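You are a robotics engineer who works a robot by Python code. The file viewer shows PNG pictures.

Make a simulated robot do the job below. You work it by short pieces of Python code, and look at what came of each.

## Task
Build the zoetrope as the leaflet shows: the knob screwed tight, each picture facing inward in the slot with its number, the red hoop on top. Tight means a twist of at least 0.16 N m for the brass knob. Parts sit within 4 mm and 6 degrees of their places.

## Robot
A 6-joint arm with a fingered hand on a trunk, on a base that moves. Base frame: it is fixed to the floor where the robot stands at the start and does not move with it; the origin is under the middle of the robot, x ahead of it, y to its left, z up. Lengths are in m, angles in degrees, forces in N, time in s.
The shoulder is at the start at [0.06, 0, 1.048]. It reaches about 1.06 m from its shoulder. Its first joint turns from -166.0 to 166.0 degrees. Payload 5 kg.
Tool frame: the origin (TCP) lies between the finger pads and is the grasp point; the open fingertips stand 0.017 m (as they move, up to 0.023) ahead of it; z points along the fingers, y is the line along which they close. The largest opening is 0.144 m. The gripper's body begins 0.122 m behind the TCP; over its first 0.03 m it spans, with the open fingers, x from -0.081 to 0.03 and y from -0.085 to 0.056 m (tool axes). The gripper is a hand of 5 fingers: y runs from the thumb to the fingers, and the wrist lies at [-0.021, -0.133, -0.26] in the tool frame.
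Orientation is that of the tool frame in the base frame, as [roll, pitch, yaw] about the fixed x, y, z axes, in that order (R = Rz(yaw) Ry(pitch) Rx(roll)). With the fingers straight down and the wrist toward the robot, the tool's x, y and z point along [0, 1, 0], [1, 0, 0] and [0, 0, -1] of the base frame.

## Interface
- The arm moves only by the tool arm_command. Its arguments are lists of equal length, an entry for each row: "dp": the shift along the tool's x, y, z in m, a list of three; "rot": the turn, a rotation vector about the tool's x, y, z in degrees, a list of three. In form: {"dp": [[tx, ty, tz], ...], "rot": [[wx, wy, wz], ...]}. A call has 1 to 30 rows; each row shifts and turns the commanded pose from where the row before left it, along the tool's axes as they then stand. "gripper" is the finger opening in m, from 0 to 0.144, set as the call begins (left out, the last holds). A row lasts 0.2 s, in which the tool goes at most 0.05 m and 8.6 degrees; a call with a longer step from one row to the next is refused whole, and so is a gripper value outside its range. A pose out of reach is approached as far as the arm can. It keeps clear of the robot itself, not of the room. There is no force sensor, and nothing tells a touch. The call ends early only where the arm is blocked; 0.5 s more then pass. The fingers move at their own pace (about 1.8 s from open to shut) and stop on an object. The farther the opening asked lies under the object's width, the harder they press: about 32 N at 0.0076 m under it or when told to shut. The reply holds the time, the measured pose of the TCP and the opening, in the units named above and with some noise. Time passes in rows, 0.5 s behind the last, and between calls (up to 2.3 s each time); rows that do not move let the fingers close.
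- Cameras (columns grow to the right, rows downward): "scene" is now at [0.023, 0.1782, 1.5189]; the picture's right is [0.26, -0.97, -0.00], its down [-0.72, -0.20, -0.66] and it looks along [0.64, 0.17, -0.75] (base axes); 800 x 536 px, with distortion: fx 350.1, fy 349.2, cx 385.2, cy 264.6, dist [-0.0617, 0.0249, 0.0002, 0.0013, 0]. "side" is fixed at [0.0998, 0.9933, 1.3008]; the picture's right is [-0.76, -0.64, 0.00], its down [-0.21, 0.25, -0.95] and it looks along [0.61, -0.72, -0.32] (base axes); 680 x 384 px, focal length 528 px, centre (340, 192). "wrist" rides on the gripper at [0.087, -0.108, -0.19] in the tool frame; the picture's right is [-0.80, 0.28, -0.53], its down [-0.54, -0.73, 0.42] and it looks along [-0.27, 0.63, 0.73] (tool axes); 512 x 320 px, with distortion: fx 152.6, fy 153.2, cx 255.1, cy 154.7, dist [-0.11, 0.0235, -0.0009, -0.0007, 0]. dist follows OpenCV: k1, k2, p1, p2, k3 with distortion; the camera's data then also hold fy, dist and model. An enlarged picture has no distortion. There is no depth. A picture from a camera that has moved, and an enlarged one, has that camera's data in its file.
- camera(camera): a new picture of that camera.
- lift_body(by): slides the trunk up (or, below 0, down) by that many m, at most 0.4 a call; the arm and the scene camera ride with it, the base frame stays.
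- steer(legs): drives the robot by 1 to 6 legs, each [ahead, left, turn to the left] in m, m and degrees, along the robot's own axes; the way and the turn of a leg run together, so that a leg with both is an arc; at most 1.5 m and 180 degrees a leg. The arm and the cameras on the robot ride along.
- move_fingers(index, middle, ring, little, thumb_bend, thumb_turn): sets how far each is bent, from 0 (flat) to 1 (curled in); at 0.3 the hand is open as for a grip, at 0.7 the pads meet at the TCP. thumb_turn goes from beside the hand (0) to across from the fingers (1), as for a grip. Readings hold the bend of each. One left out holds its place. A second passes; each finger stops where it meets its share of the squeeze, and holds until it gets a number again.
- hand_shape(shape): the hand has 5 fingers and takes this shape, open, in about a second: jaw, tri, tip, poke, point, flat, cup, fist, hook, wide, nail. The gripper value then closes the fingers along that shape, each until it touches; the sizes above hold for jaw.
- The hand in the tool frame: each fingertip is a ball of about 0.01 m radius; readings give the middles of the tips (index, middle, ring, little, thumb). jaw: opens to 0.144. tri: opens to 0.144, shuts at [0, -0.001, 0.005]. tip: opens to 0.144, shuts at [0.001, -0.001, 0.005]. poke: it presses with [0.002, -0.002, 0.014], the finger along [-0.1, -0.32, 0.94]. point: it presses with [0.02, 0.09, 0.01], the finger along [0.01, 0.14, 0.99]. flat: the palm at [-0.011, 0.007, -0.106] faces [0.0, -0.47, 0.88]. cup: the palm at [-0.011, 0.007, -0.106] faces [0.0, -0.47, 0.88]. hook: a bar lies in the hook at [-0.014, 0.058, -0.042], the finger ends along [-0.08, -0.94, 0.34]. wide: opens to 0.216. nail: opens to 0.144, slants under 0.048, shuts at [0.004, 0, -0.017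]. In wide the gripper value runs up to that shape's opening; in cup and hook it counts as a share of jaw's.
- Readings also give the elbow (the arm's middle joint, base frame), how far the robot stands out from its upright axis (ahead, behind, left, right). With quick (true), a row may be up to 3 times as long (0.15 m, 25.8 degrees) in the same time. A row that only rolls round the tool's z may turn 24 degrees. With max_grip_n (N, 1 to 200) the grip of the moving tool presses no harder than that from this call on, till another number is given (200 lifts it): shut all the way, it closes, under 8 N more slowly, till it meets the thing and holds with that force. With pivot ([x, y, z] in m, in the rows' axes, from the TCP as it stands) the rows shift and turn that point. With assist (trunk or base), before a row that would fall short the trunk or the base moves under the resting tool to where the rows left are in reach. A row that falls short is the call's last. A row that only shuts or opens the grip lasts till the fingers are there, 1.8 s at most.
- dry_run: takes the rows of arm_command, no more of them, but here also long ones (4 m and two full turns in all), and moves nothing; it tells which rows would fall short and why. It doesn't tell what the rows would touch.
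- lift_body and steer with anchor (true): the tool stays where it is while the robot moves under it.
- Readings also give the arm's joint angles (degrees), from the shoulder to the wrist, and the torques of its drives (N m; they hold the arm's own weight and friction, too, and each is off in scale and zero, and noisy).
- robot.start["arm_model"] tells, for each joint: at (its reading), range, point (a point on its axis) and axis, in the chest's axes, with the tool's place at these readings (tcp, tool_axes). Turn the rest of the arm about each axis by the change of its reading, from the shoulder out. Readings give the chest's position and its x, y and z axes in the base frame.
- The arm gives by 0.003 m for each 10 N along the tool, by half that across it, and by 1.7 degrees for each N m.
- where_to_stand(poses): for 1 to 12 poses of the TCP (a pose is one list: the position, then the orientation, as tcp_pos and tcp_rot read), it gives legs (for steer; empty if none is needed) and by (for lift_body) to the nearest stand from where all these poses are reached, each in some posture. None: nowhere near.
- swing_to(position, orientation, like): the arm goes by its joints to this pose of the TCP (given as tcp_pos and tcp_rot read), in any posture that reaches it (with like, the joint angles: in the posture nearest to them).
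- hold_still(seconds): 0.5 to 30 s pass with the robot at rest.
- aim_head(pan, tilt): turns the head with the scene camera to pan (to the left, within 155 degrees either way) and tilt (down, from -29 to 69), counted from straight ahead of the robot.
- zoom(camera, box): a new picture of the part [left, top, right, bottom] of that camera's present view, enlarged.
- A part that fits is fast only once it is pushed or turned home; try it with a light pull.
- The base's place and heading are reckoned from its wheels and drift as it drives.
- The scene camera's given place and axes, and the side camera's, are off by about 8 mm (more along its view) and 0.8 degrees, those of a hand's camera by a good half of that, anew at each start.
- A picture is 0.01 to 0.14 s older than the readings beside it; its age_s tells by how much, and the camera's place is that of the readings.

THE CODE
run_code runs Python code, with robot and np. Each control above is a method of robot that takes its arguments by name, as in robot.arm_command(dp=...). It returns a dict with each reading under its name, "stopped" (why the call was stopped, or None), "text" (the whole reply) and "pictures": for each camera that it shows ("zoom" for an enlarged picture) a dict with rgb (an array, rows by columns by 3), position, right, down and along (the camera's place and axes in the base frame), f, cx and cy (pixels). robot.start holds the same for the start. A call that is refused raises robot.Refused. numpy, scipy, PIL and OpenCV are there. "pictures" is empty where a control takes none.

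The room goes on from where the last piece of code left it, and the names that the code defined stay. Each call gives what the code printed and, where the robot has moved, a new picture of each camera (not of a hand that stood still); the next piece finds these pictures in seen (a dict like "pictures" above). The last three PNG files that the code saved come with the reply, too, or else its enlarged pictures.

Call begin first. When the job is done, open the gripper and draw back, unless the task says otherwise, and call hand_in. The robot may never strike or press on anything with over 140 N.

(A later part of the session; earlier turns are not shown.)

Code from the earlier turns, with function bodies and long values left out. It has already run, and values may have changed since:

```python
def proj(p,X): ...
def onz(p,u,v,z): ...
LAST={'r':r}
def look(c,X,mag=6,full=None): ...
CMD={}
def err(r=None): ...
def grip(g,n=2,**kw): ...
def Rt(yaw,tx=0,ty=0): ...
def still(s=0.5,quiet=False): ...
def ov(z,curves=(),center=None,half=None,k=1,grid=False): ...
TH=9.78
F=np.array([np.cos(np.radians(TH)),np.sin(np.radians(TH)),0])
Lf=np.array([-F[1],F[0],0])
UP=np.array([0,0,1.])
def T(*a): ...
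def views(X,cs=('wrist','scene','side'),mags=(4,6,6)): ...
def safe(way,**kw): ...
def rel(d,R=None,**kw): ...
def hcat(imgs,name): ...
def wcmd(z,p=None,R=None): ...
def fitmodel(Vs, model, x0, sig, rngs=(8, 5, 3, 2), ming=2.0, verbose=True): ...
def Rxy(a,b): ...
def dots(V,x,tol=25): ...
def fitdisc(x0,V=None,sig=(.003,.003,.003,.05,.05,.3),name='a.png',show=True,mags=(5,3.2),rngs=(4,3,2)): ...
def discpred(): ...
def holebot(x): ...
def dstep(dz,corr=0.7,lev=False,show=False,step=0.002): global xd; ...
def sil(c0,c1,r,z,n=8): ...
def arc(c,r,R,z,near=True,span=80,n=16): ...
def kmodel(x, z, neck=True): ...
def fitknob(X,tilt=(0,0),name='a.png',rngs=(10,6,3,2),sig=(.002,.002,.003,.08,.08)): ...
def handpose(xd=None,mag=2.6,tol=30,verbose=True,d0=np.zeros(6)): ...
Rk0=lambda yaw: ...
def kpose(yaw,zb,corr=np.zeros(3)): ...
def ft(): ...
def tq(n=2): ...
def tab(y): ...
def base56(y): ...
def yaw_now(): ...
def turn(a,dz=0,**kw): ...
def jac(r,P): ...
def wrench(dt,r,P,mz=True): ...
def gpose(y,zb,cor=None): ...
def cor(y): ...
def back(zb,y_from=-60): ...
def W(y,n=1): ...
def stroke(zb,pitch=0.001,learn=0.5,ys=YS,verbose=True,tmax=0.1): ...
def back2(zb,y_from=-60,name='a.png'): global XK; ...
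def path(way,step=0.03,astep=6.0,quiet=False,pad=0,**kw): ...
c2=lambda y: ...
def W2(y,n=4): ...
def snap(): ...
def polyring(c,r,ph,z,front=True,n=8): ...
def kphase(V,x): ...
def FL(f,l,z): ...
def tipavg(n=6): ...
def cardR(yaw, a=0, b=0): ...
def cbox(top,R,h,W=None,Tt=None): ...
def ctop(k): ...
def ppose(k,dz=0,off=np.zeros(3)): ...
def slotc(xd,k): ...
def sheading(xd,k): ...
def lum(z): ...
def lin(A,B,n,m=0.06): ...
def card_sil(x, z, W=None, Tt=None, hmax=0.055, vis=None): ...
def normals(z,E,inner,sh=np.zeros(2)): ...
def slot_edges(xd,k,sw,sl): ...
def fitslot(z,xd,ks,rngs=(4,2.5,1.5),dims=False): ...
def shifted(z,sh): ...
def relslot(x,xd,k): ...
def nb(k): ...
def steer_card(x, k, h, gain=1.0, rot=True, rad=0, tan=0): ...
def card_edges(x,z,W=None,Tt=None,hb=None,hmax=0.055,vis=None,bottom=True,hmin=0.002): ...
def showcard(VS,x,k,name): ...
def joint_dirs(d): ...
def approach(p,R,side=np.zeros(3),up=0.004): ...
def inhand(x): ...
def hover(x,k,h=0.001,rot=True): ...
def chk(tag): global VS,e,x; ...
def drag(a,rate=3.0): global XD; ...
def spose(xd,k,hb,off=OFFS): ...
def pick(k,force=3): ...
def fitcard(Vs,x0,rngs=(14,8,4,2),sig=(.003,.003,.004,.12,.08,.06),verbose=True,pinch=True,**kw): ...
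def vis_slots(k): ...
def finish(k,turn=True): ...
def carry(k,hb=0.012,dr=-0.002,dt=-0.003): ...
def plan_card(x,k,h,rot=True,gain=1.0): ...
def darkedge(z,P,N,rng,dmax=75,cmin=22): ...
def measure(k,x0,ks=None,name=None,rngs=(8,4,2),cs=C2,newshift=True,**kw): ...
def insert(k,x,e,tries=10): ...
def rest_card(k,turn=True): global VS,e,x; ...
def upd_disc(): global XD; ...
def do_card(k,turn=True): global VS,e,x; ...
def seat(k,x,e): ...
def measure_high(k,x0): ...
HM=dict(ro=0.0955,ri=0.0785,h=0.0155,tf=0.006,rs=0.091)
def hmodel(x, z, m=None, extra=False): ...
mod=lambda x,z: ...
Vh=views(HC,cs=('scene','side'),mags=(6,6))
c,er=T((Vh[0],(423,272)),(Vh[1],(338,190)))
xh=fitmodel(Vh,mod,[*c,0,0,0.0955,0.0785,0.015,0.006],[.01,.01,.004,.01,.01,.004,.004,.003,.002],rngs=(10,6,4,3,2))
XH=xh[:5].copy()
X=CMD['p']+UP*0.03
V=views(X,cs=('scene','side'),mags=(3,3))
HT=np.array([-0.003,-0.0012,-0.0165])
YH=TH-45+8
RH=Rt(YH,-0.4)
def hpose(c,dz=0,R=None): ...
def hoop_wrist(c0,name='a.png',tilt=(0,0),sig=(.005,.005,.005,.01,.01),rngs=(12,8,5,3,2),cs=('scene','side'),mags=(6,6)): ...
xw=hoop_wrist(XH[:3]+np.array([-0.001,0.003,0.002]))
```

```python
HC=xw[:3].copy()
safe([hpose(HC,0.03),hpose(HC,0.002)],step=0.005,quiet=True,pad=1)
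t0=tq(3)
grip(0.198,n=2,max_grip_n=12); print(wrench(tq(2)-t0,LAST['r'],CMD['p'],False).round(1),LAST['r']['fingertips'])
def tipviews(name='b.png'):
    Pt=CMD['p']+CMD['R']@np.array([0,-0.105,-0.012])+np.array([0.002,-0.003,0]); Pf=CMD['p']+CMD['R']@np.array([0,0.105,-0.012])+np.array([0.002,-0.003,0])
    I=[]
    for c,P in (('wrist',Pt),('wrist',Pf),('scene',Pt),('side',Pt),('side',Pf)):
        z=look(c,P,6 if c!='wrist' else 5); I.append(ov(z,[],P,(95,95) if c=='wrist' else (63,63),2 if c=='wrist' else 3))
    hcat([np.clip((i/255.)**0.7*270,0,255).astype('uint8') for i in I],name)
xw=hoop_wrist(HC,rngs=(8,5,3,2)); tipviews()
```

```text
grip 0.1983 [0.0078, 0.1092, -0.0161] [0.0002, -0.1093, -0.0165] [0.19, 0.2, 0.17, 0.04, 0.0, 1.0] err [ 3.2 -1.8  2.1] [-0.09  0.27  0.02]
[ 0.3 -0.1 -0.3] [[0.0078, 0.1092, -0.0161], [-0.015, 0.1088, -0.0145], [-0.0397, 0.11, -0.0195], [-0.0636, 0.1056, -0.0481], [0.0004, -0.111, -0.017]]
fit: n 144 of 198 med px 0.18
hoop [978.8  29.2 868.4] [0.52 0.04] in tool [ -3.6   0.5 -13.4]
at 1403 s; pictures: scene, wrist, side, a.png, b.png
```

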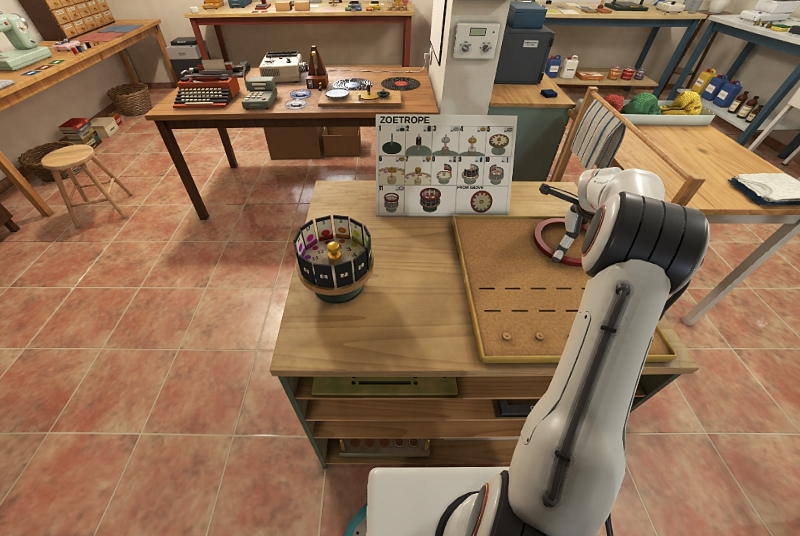

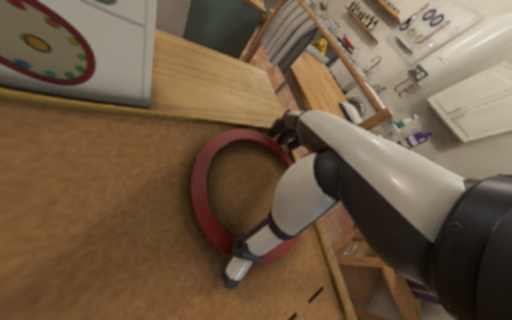

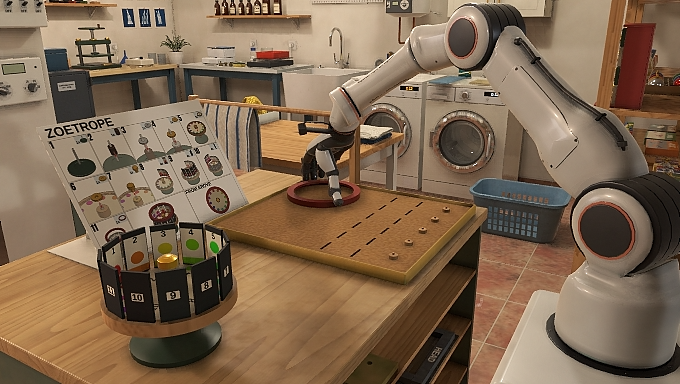

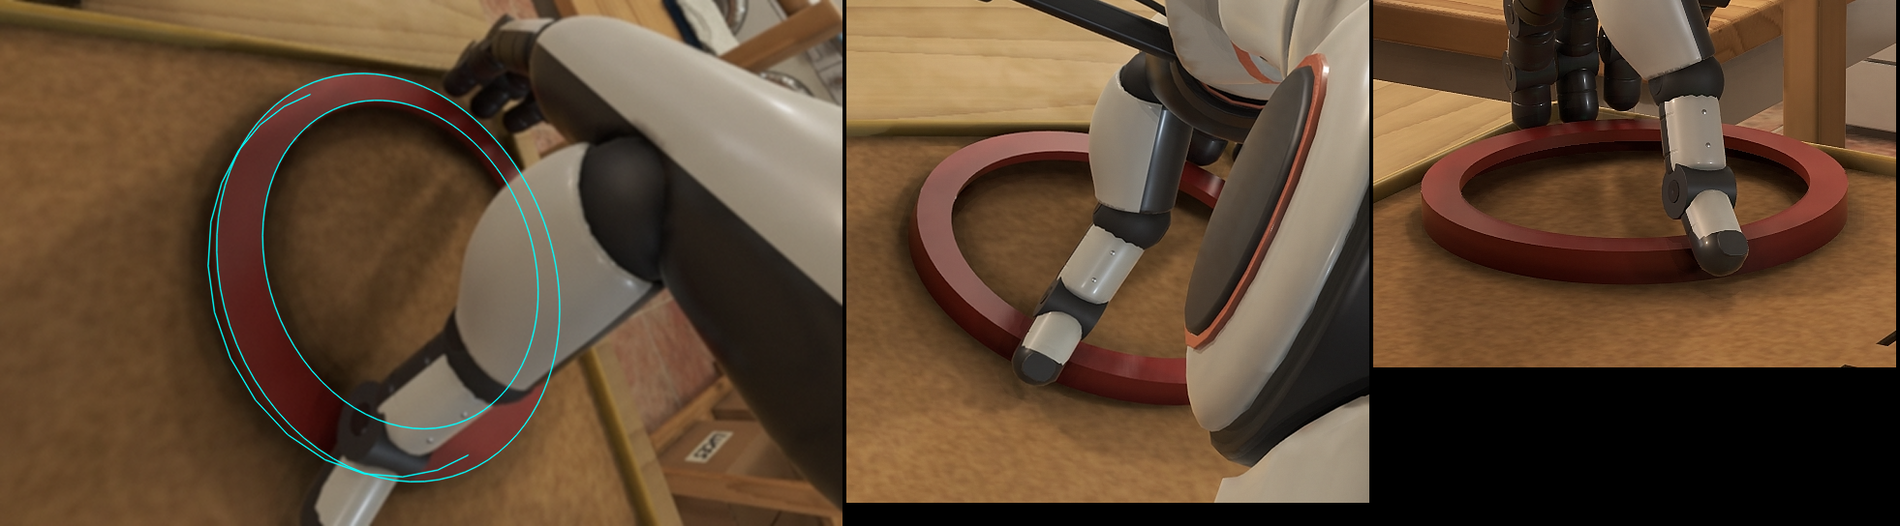

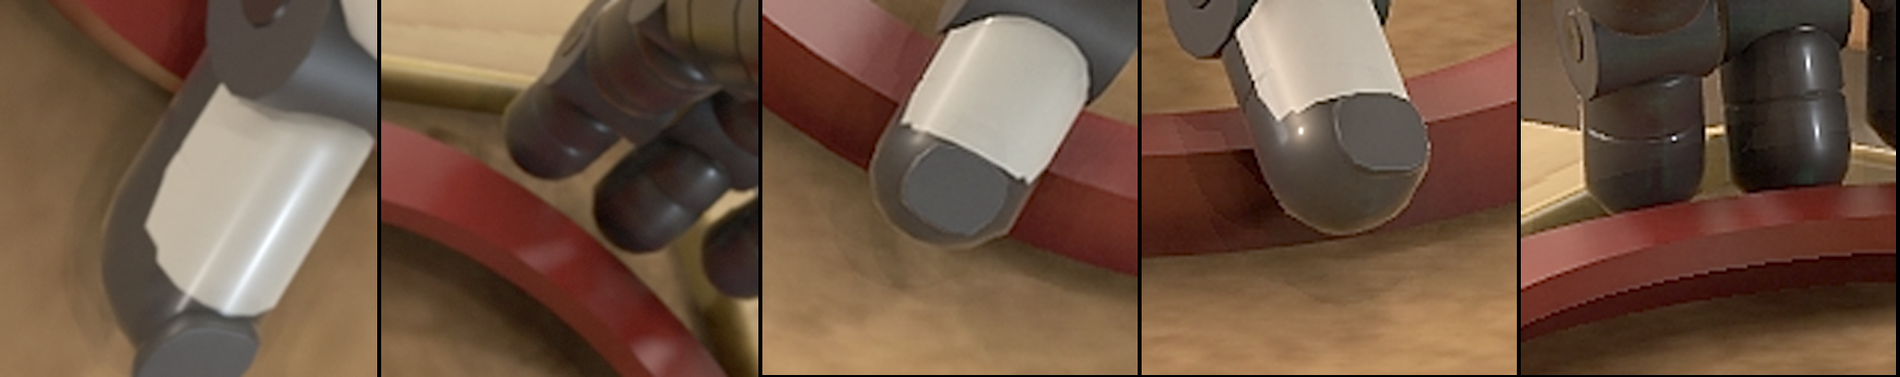

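```python
HC=xw[:3].copy()
path([hpose(HC,0.0)],step=0.002,quiet=True,pad=1)
t0=tq(3)
grip(0.184,n=3,max_grip_n=10); print(wrench(tq(2)-t0,LAST['r'],CMD['p'],False).round(1),LAST['r']['fingertips'])
tipviews('b.png')
xw=hoop_wrist(HC,rngs=(8,5,3,2))
rel([0,0,0.006],step=0.002,pad=1); xw[2]+=0.006
for i in range(4):
    xw=hoop_wrist(xw[:3],tilt=xw[3:],sig=(.005,.005,.005,.05,.05),rngs=(8,5,3,2)); print(wrench(tq(4)-t0,LAST['r'],CMD['p'],False).round(1),LAST['r']['finger_gap'])
tipviews('c.png')
```

```text
grip 0.194 [0.007, 0.1038, -0.0124] [-0.0002, -0.1083, -0.0138] [0.22, 0.21, 0.22, 0.13, 0.0, 1.0] err [ 1.5 -3.4  3.7] [-0.04  0.36  0.12]
[-0.9  0.6 -0.8] [[0.007, 0.1038, -0.0124], [-0.0162, 0.1049, -0.0112], [-0.0378, 0.1016, -0.0122], [-0.0613, 0.0977, -0.0395], [-0.0007, -0.1092, -0.0147]]
fit: n 130 of 198 med px 0.24
hoop [982.   28.2 867.2] [ 0.87 -0.16] in tool [ -2.4   2.1 -15.3]
fit: n 134 of 198 med px 0.22
hoop [980.8  28.5 868.6] [0.37 0.06] in tool [ -2.8   0.8 -10.7]
[-1.3  0.8  0.8] 0.1852
fit: n 127 of 198 med px 0.2
hoop [981.2  28.2 867.4] [0.72 0.13] in tool [-2.8  1.4 -9.5]
[-1.1  0.9 -0.1] 0.185
fit: n 123 of 198 med px 0.22
hoop [982.   27.7 865.1] [ 1.3  -1.29] in tool [-2.9  2.2 -7.2]
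[-1.8  1.4  0.1] 0.1847
fit: n 127 of 198 med px 0.28
hoop [981.8  28.  863.8] [ 2.21 -1.49] in tool [-2.7  1.9 -5.9]
[-2.   1.3  0.2] 0.1852
at 1417 s; pictures: scene, wrist, side, b.png, a.png, c.png
```

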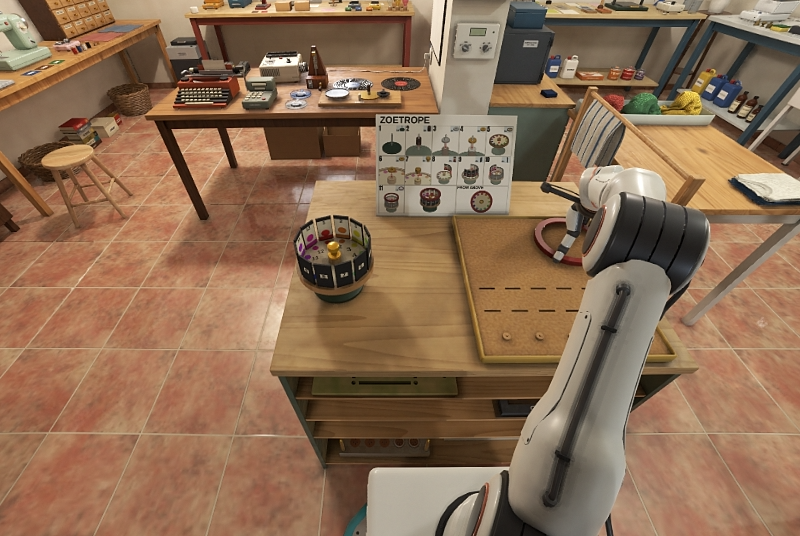

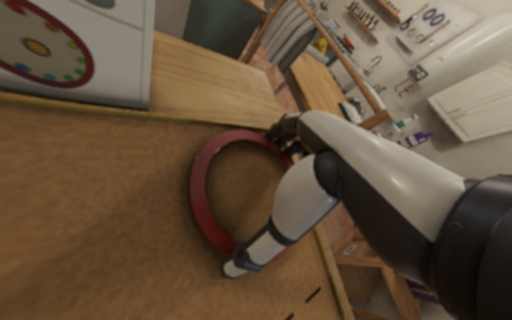

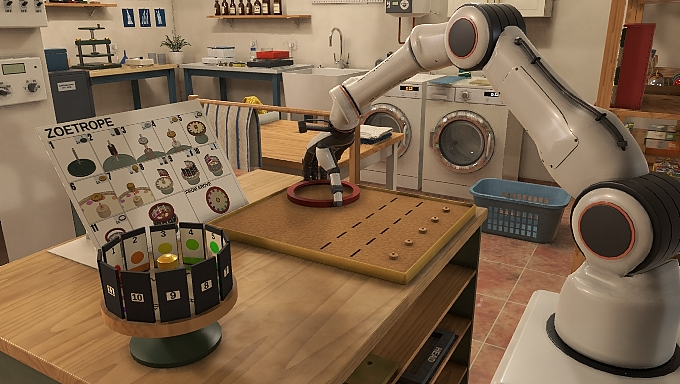

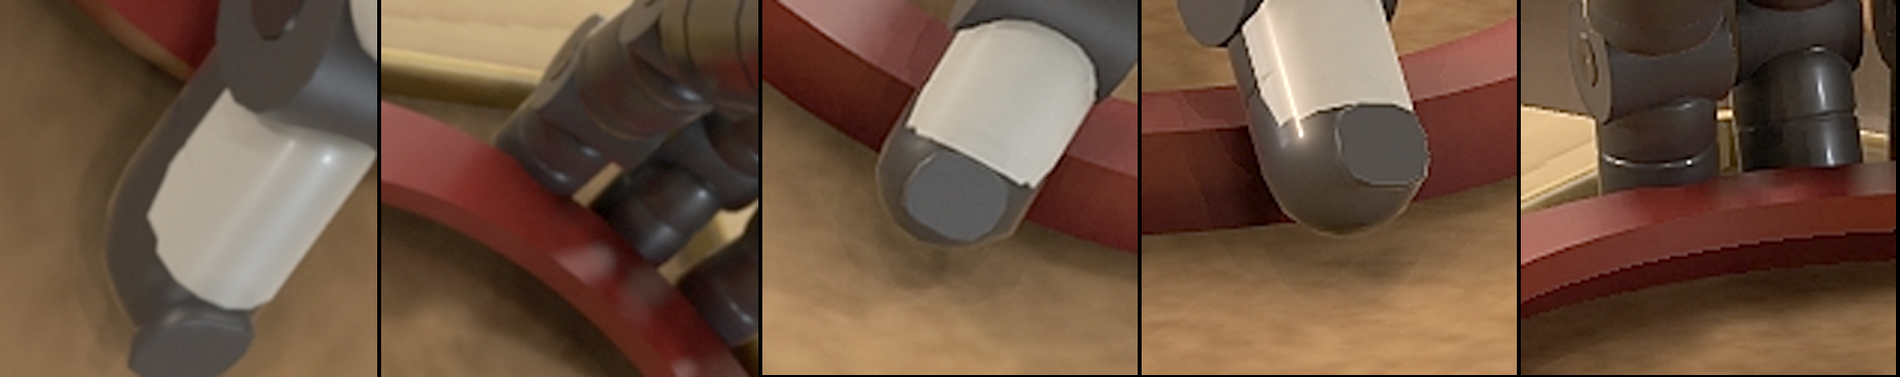

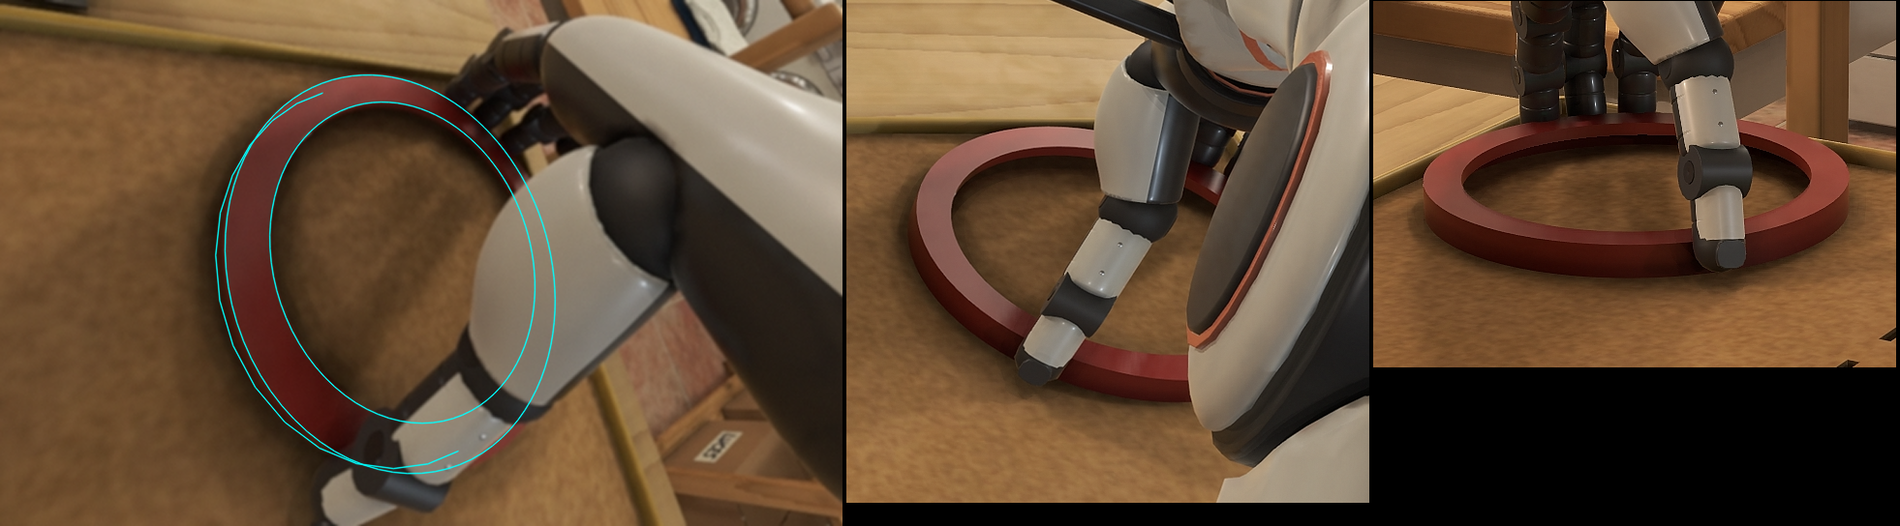

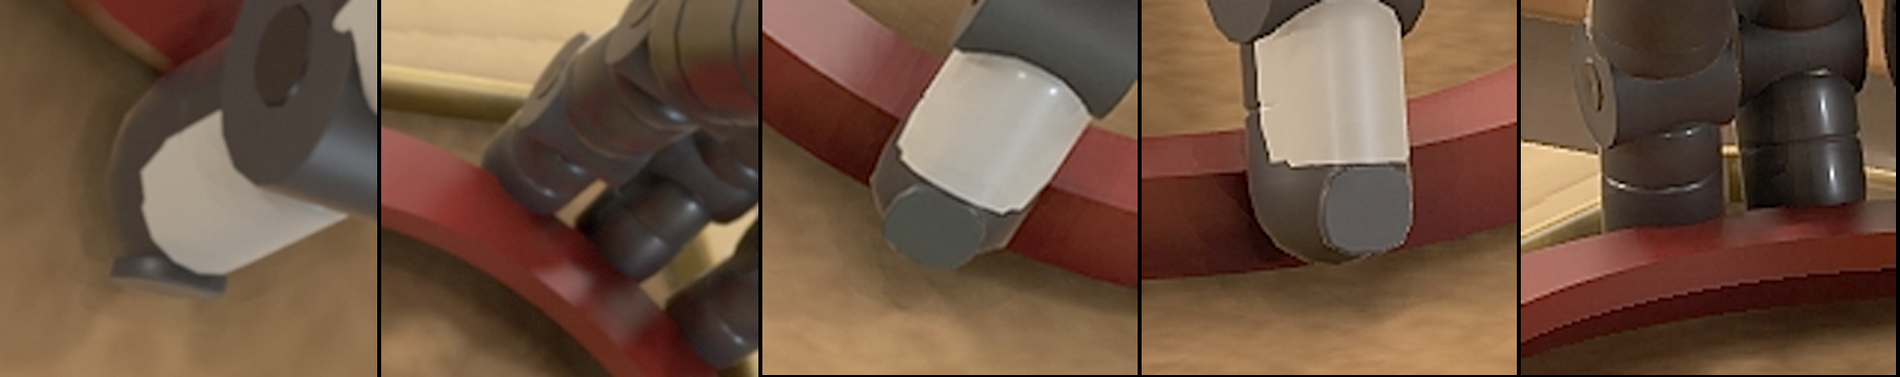

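```python
print(LAST['r']['fingertips'],LAST['r']['bend'],*err())
def hoop_fixed(x0,name='a.png',mags=(6,6),rngs=(8,5,3,2),cs=('scene','side'),hs=((260,220),(260,130)),k=1.8,sig=(.004,.004,.005,.04,.04)):
    V=views(np.array(x0[:3]),cs=cs,mags=mags); m=lambda x,z:hmodel(x,z)
    x=fitmodel(V,m,x0[:5],sig,rngs=rngs)
    if name: hcat([ov(z,[(c,1) for c in m(x,z)],x[:3],h,k,True) for z,h in zip(V,hs)],name)
    print('hoop',(x[:3]*1000).round(1),np.degrees(x[3:]).round(2),'in tool',(CMD['R'].T@(x[:3]-CMD['p'])*1000).round(1)); return x,V
xf,V=hoop_fixed(XH+np.array([0.002,-0.001,0.001,0,0])); print('was',(XH[:3]*1000).round(1),np.degrees(XH[3:]).round(2))
```

```text
[[0.0092, 0.1006, -0.0088], [-0.0151, 0.1033, -0.0081], [-0.0391, 0.0964, -0.0086], [-0.0616, 0.0932, -0.0362], [0.0003, -0.1055, -0.0096]] [0.23, 0.22, 0.24, 0.19, 0.0, 1.0] [ 1.7 -3.2  3.3] [-0.04  0.36  0.02]
fit: n 318 of 428 med px 0.23
hoop [982.4  26.3 869.5] [-0.11  0.33] in tool [ -4.    3.3 -11.6]
was [979.8  27.8 869.5] [-0.09  0.31]
at 1417 s; pictures: a.png
```

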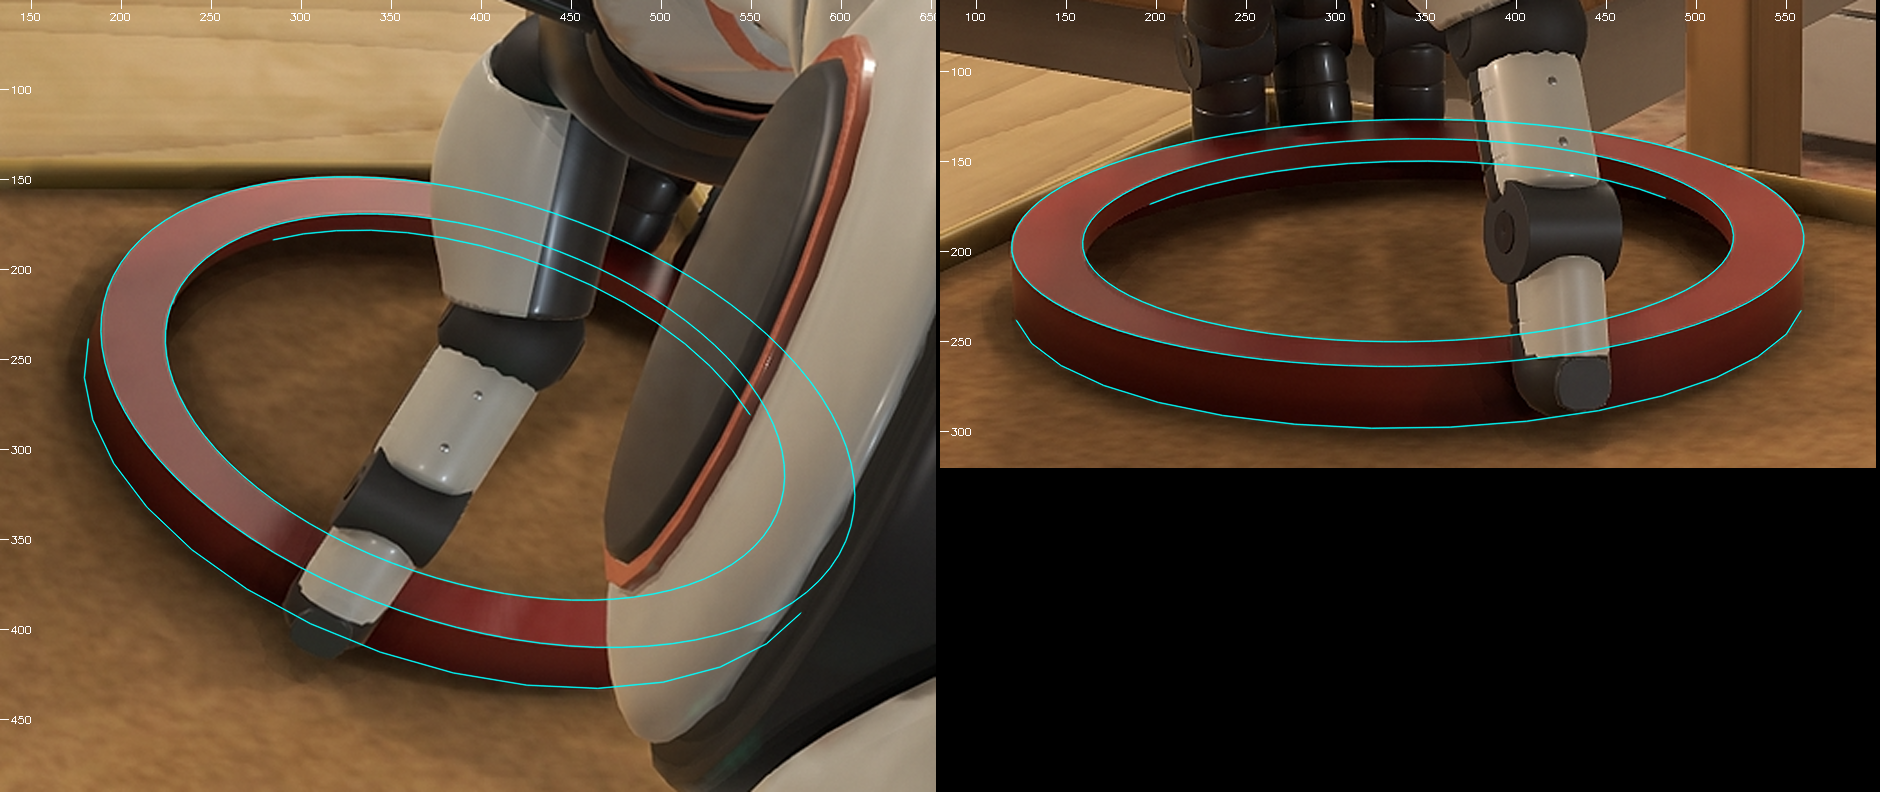

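```python
grip(0.206,n=2)
xw=hoop_wrist(HC,rngs=(8,5,3,2),tilt=(0.005,0.003),sig=(.005,.005,.005,.003,.003))
HT=np.array([-0.003,-0.0012,-0.0150]); HC=xw[:3].copy()
path([hpose(HC,0.0)],step=0.002,quiet=True,pad=1)
t0=tq(3)
grip(0.178,n=3,max_grip_n=10)
for i in range(5):
    w=wrench(tq(2)-t0,LAST['r'],CMD['p'],False); print(w.round(1),LAST['r']['finger_gap'],(np.array(LAST['r']['fingertips'])[[0,1,2,3,4],1:]*1000).round(0).tolist(),err()[0])
xf,V=hoop_fixed(xf); tipviews('b.png')
```

```text
grip 0.2068 [0.0089, 0.1125, -0.0202] [0.0001, -0.1149, -0.0197] [0.17, 0.17, 0.15, 0.03, 0.0, 1.0] err [ 1.5 -2.6  2.1] [-0.13  0.18  0.12]
fit: n 139 of 198 med px 0.21
hoop [981.2  28.3 868.1] [0.41 0.16] in tool [ -2.7   1.2 -10.2]
grip 0.1936 [0.0094, 0.1053, -0.0131] [-0.0006, -0.1084, -0.0127] [0.21, 0.21, 0.22, 0.14, 0.0, 1.0] err [ 2.7 -1.9  4.2] [-0.09  0.27  0.12]
[ 0.3 -0.5 -2.1] 0.1935 [[104.0, -12.0], [105.0, -10.0], [101.0, -12.0], [96.0, -39.0], [-108.0, -13.0]] [ 3.1 -2.1  4. ]
[-1.3  0.4 -1.4] 0.1941 [[104.0, -12.0], [105.0, -10.0], [101.0, -12.0], [96.0, -39.0], [-109.0, -14.0]] [ 3.  -2.2  4. ]
[-0.9  0.5 -1.8] 0.1941 [[104.0, -12.0], [105.0, -10.0], [101.0, -12.0], [96.0, -39.0], [-109.0, -14.0]] [ 3.  -2.2  4. ]
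[-0.9  0.5 -1.9] 0.1941 [[104.0, -12.0], [105.0, -10.0], [101.0, -12.0], [96.0, -39.0], [-109.0, -14.0]] [ 3.  -2.2  4. ]
[-0.8  0.6 -1.8] 0.1941 [[104.0, -12.0], [105.0, -10.0], [101.0, -12.0], [96.0, -39.0], [-109.0, -14.0]] [ 3.  -2.2  4. ]
fit: n 317 of 428 med px 0.24
hoop [986.4  23.9 869.5] [-0.11  0.36] in tool [ -4.5   5.5 -16.4]
at 1427 s; pictures: scene, wrist, side, a.png, b.png
```

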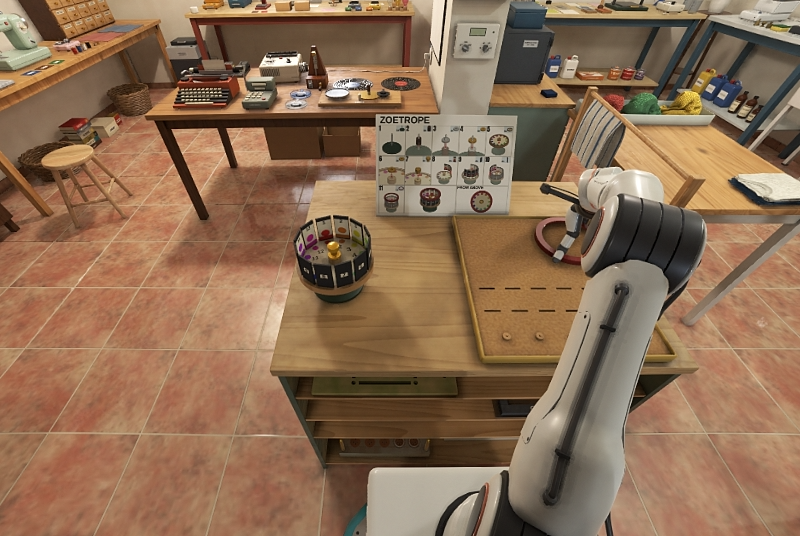

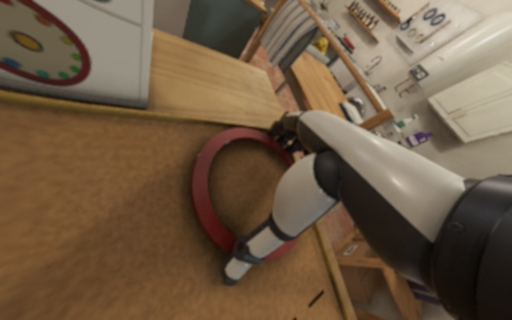

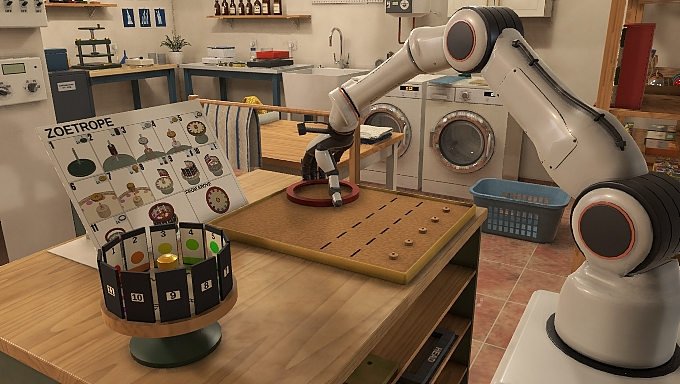

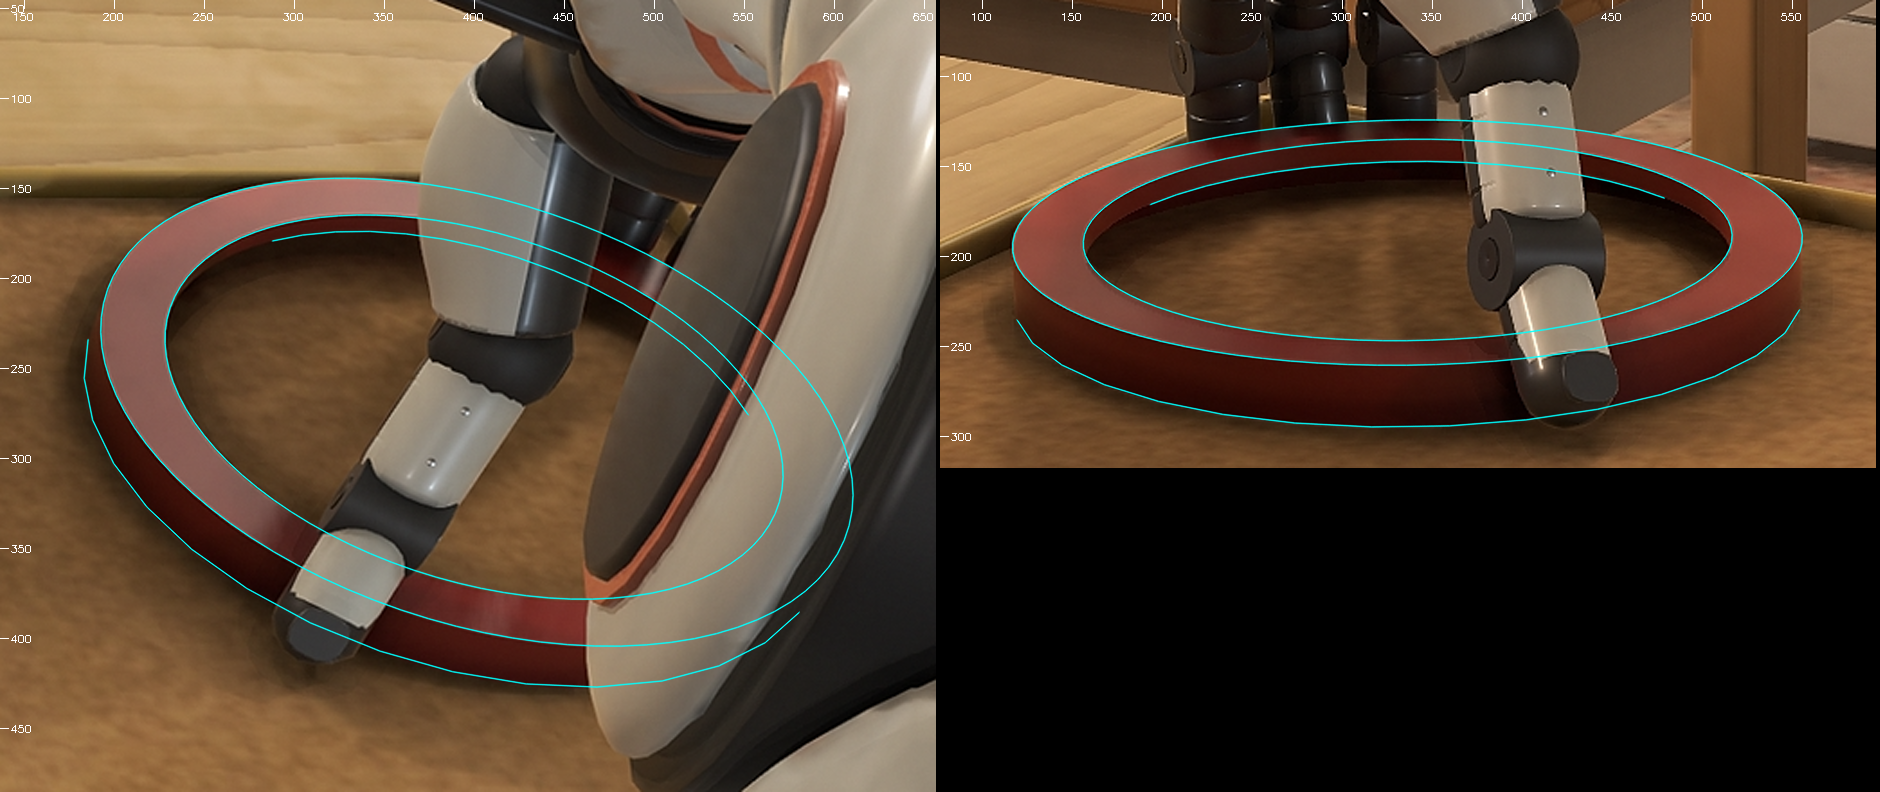

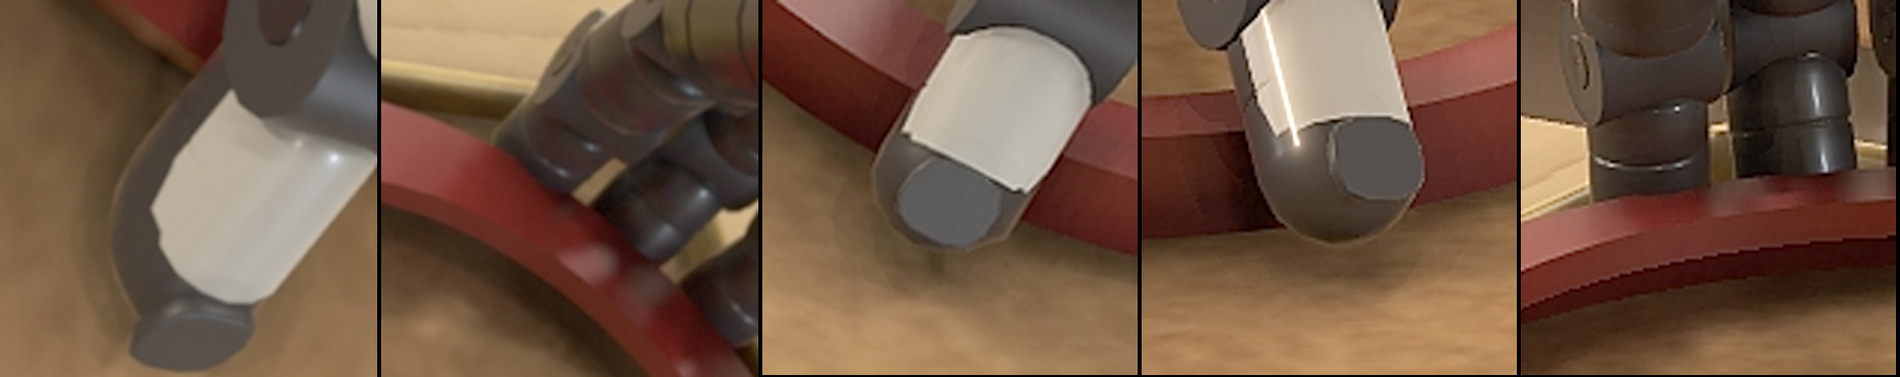

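```python
def hstat(tag,name=None):
    global xf
    w=wrench(tq(2)-t0,LAST['r'],CMD['p'],False)
    print(tag,w.round(1),LAST['r']['finger_gap'],(np.array(LAST['r']['fingertips'])[[0,1,2,3,4],1:]*1000).round(0).tolist(),err()[0])
    xf,V=hoop_fixed(xf,name=name,rngs=(6,4,3,2))
for i in range(4):
    rel([0,0,0.0015],step=0.0015); hstat('up%d'%i,'a.png' if i==3 else None)
tipviews('b.png')
```

```text
up0 [ 0.1  0.2 -0.6] 0.1941 [[103.0, -12.0], [104.0, -11.0], [101.0, -12.0], [96.0, -39.0], [-109.0, -14.0]] [ 2.6 -2.3  2.2]
fit: n 318 of 428 med px 0.23
hoop [985.6  24.6 869.5] [-0.11  0.36] in tool [ -4.3   4.5 -14.9]
up1 [-0.4  0.3 -0.9] 0.1924 [[101.0, -11.0], [103.0, -10.0], [100.0, -11.0], [96.0, -39.0], [-107.0, -12.0]] [ 2.7 -1.3  3.5]
fit: n 321 of 428 med px 0.24
hoop [984.8  25.  869.5] [-0.13  0.35] in tool [ -4.3   3.6 -13.4]
up2 [ 0.2  0.  -1.7] 0.1843 [[102.0, -9.0], [103.0, -8.0], [97.0, -8.0], [94.0, -36.0], [-104.0, -9.0]] [ 1.7 -2.2  5.1]
fit: n 321 of 428 med px 0.24
hoop [985.   24.6 869.5] [-0.12  0.35] in tool [ -4.5   3.9 -11.9]
up3 [-0.1 -0.6 -1.3] 0.1843 [[102.0, -9.0], [103.0, -8.0], [97.0, -8.0], [94.0, -36.0], [-104.0, -9.0]] [ 1.7 -2.5  3.8]
fit: n 322 of 428 med px 0.24
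hoop [985.   24.6 869.5] [-0.11  0.36] in tool [ -4.5   3.9 -10.4]
at 1433 s; pictures: scene, wrist, side, a.png, b.png
```

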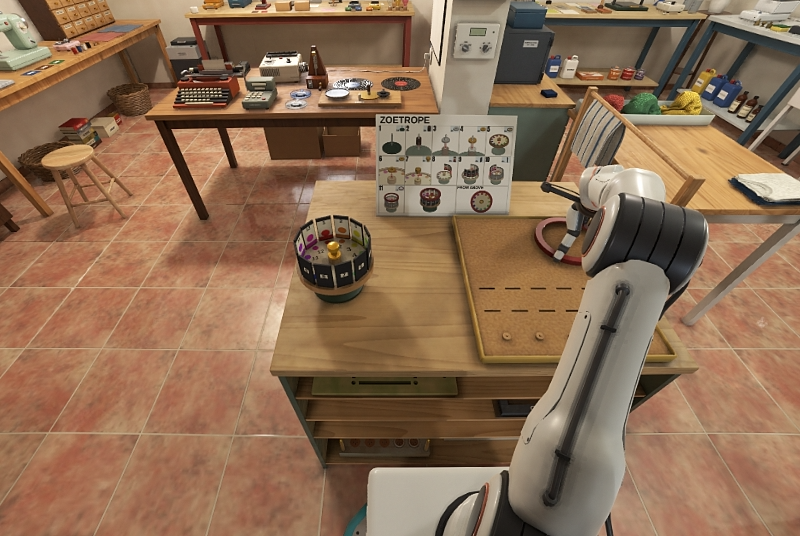

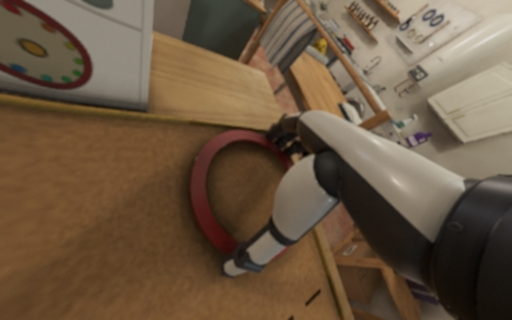

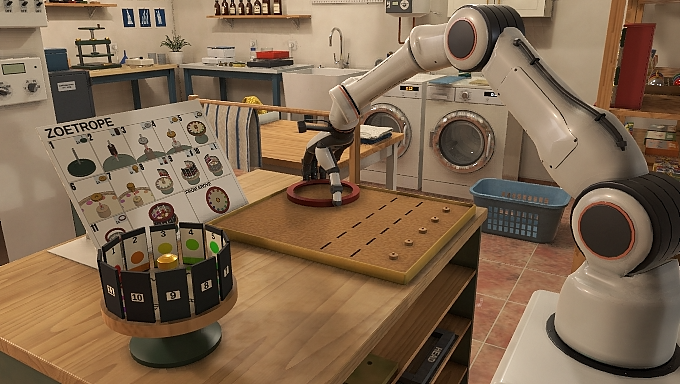

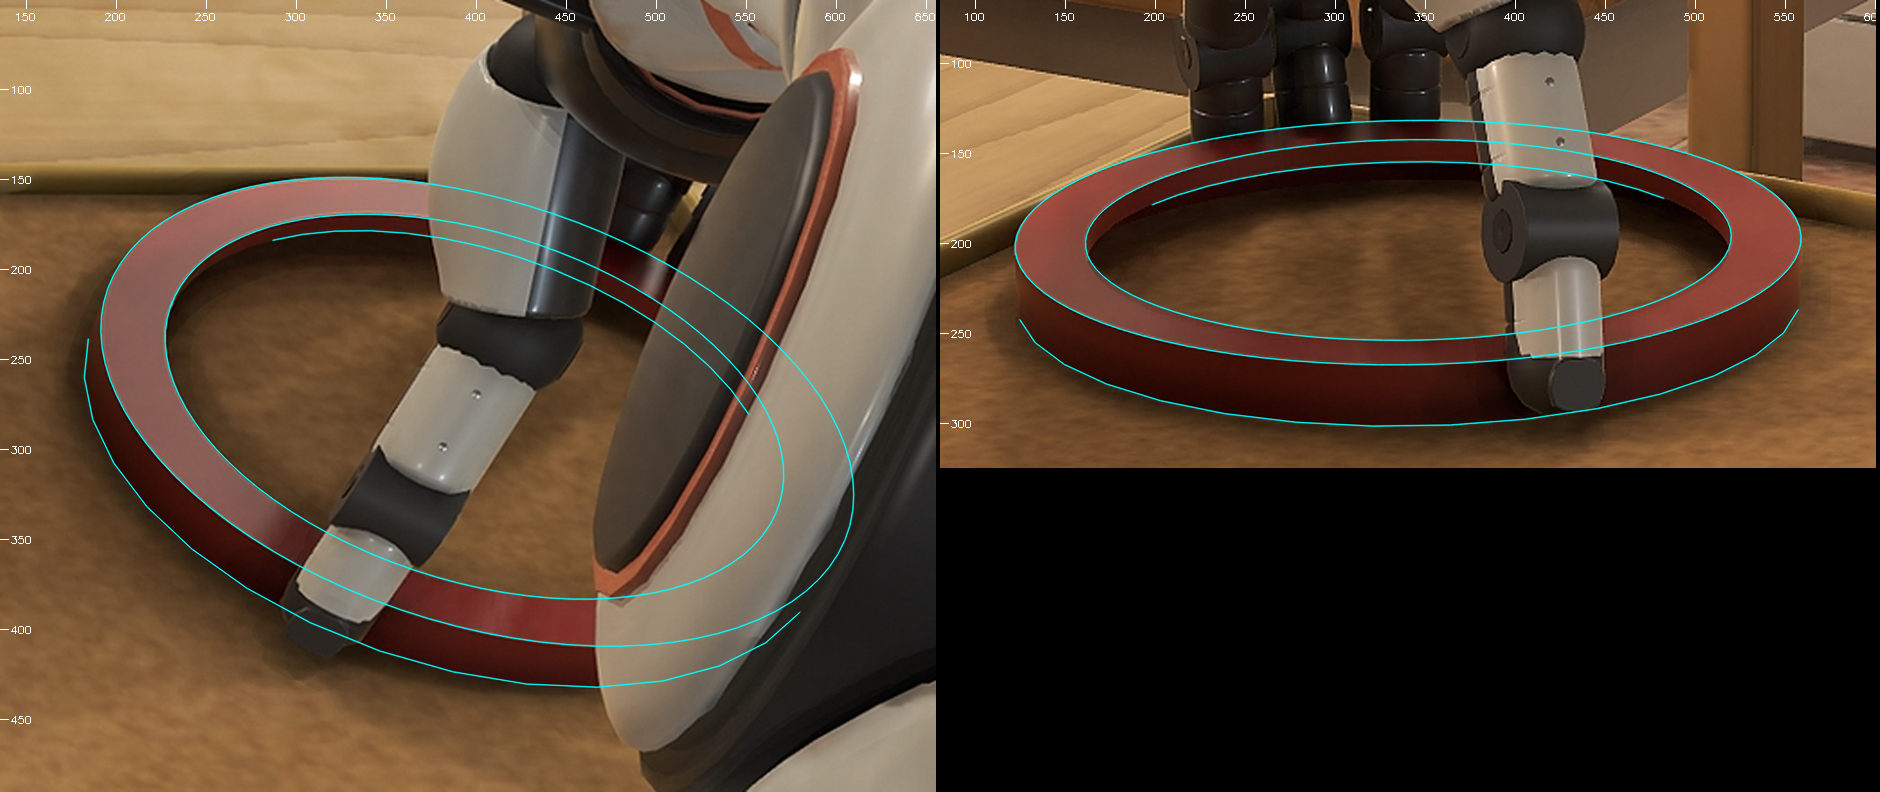

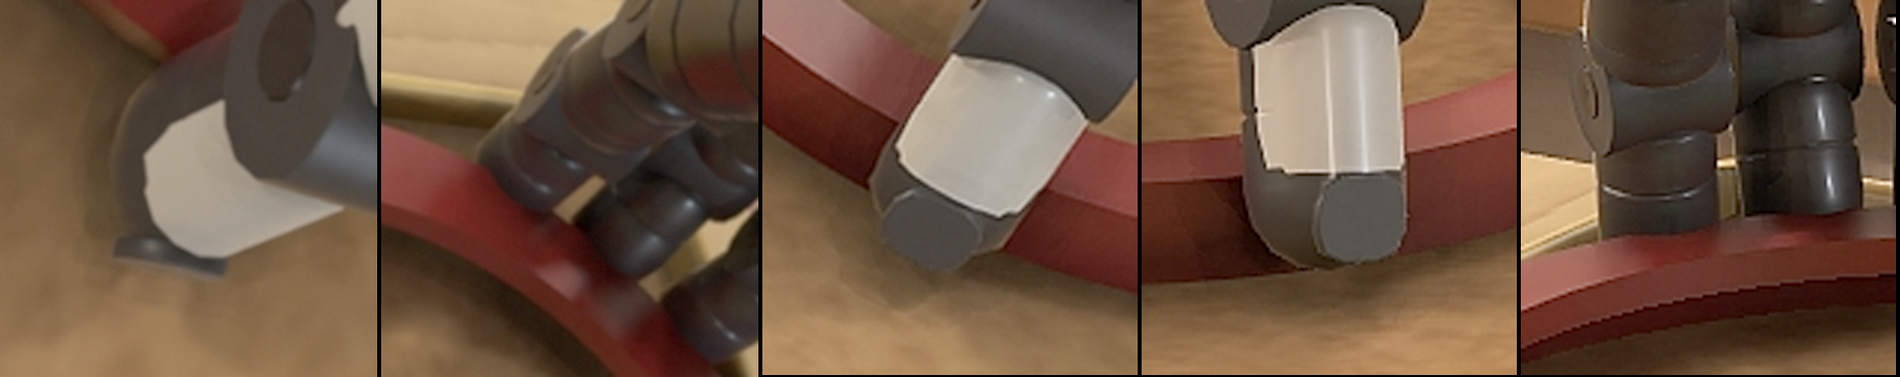

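```python
for i in range(4):
    rel([0,0,0.002],step=0.001); xf[2]+=0.001; hstat('up%d'%i,'a.png' if i==3 else None)
tipviews('b.png')
```

```text
up0 [ 0.3  0.3 -0.4] 0.1832 [[101.0, -9.0], [102.0, -8.0], [97.0, -8.0], [94.0, -36.0], [-104.0, -9.0]] [ 2.1 -2.3  3.3]
fit: n 323 of 428 med px 0.23
hoop [984.1  25.4 870.3] [-0.38 -0.03] in tool [-4.3  2.7 -9.2]
up1 [-0.4  0.4 -2. ] 0.1826 [[100.0, -8.0], [101.0, -7.0], [97.0, -8.0], [94.0, -36.0], [-104.0, -9.0]] [ 2.3 -2.7  4.2]
fit: n 324 of 428 med px 0.24
hoop [983.9  25.8 871.4] [-0.69 -0.66] in tool [-4.   2.4 -8.4]
up2 [-0.3  0.7 -6.1] 0.1759 [[97.0, -6.0], [96.0, -4.0], [93.0, -6.0], [85.0, -30.0], [-99.0, -7.0]] [ 3.  -2.4  6.6]
fit: n 326 of 428 med px 0.22
hoop [979.7  28.5 871.6] [-0.74 -0.78] in tool [-3.5 -2.6 -6.6]
up3 [ 0.3  0.1 -4.2] 0.1782 [[98.0, -6.0], [99.0, -5.0], [101.0, -11.0], [93.0, -36.0], [-100.0, -8.0]] [ 1.2 -2.   3.9]
fit: n 217 of 428 med px 0.45
hoop [978.6  29.4 872.4] [-0.87 -1.76] in tool [-3.2 -4.  -5.4]
at 1441 s; pictures: scene, wrist, side, a.png, b.png
```

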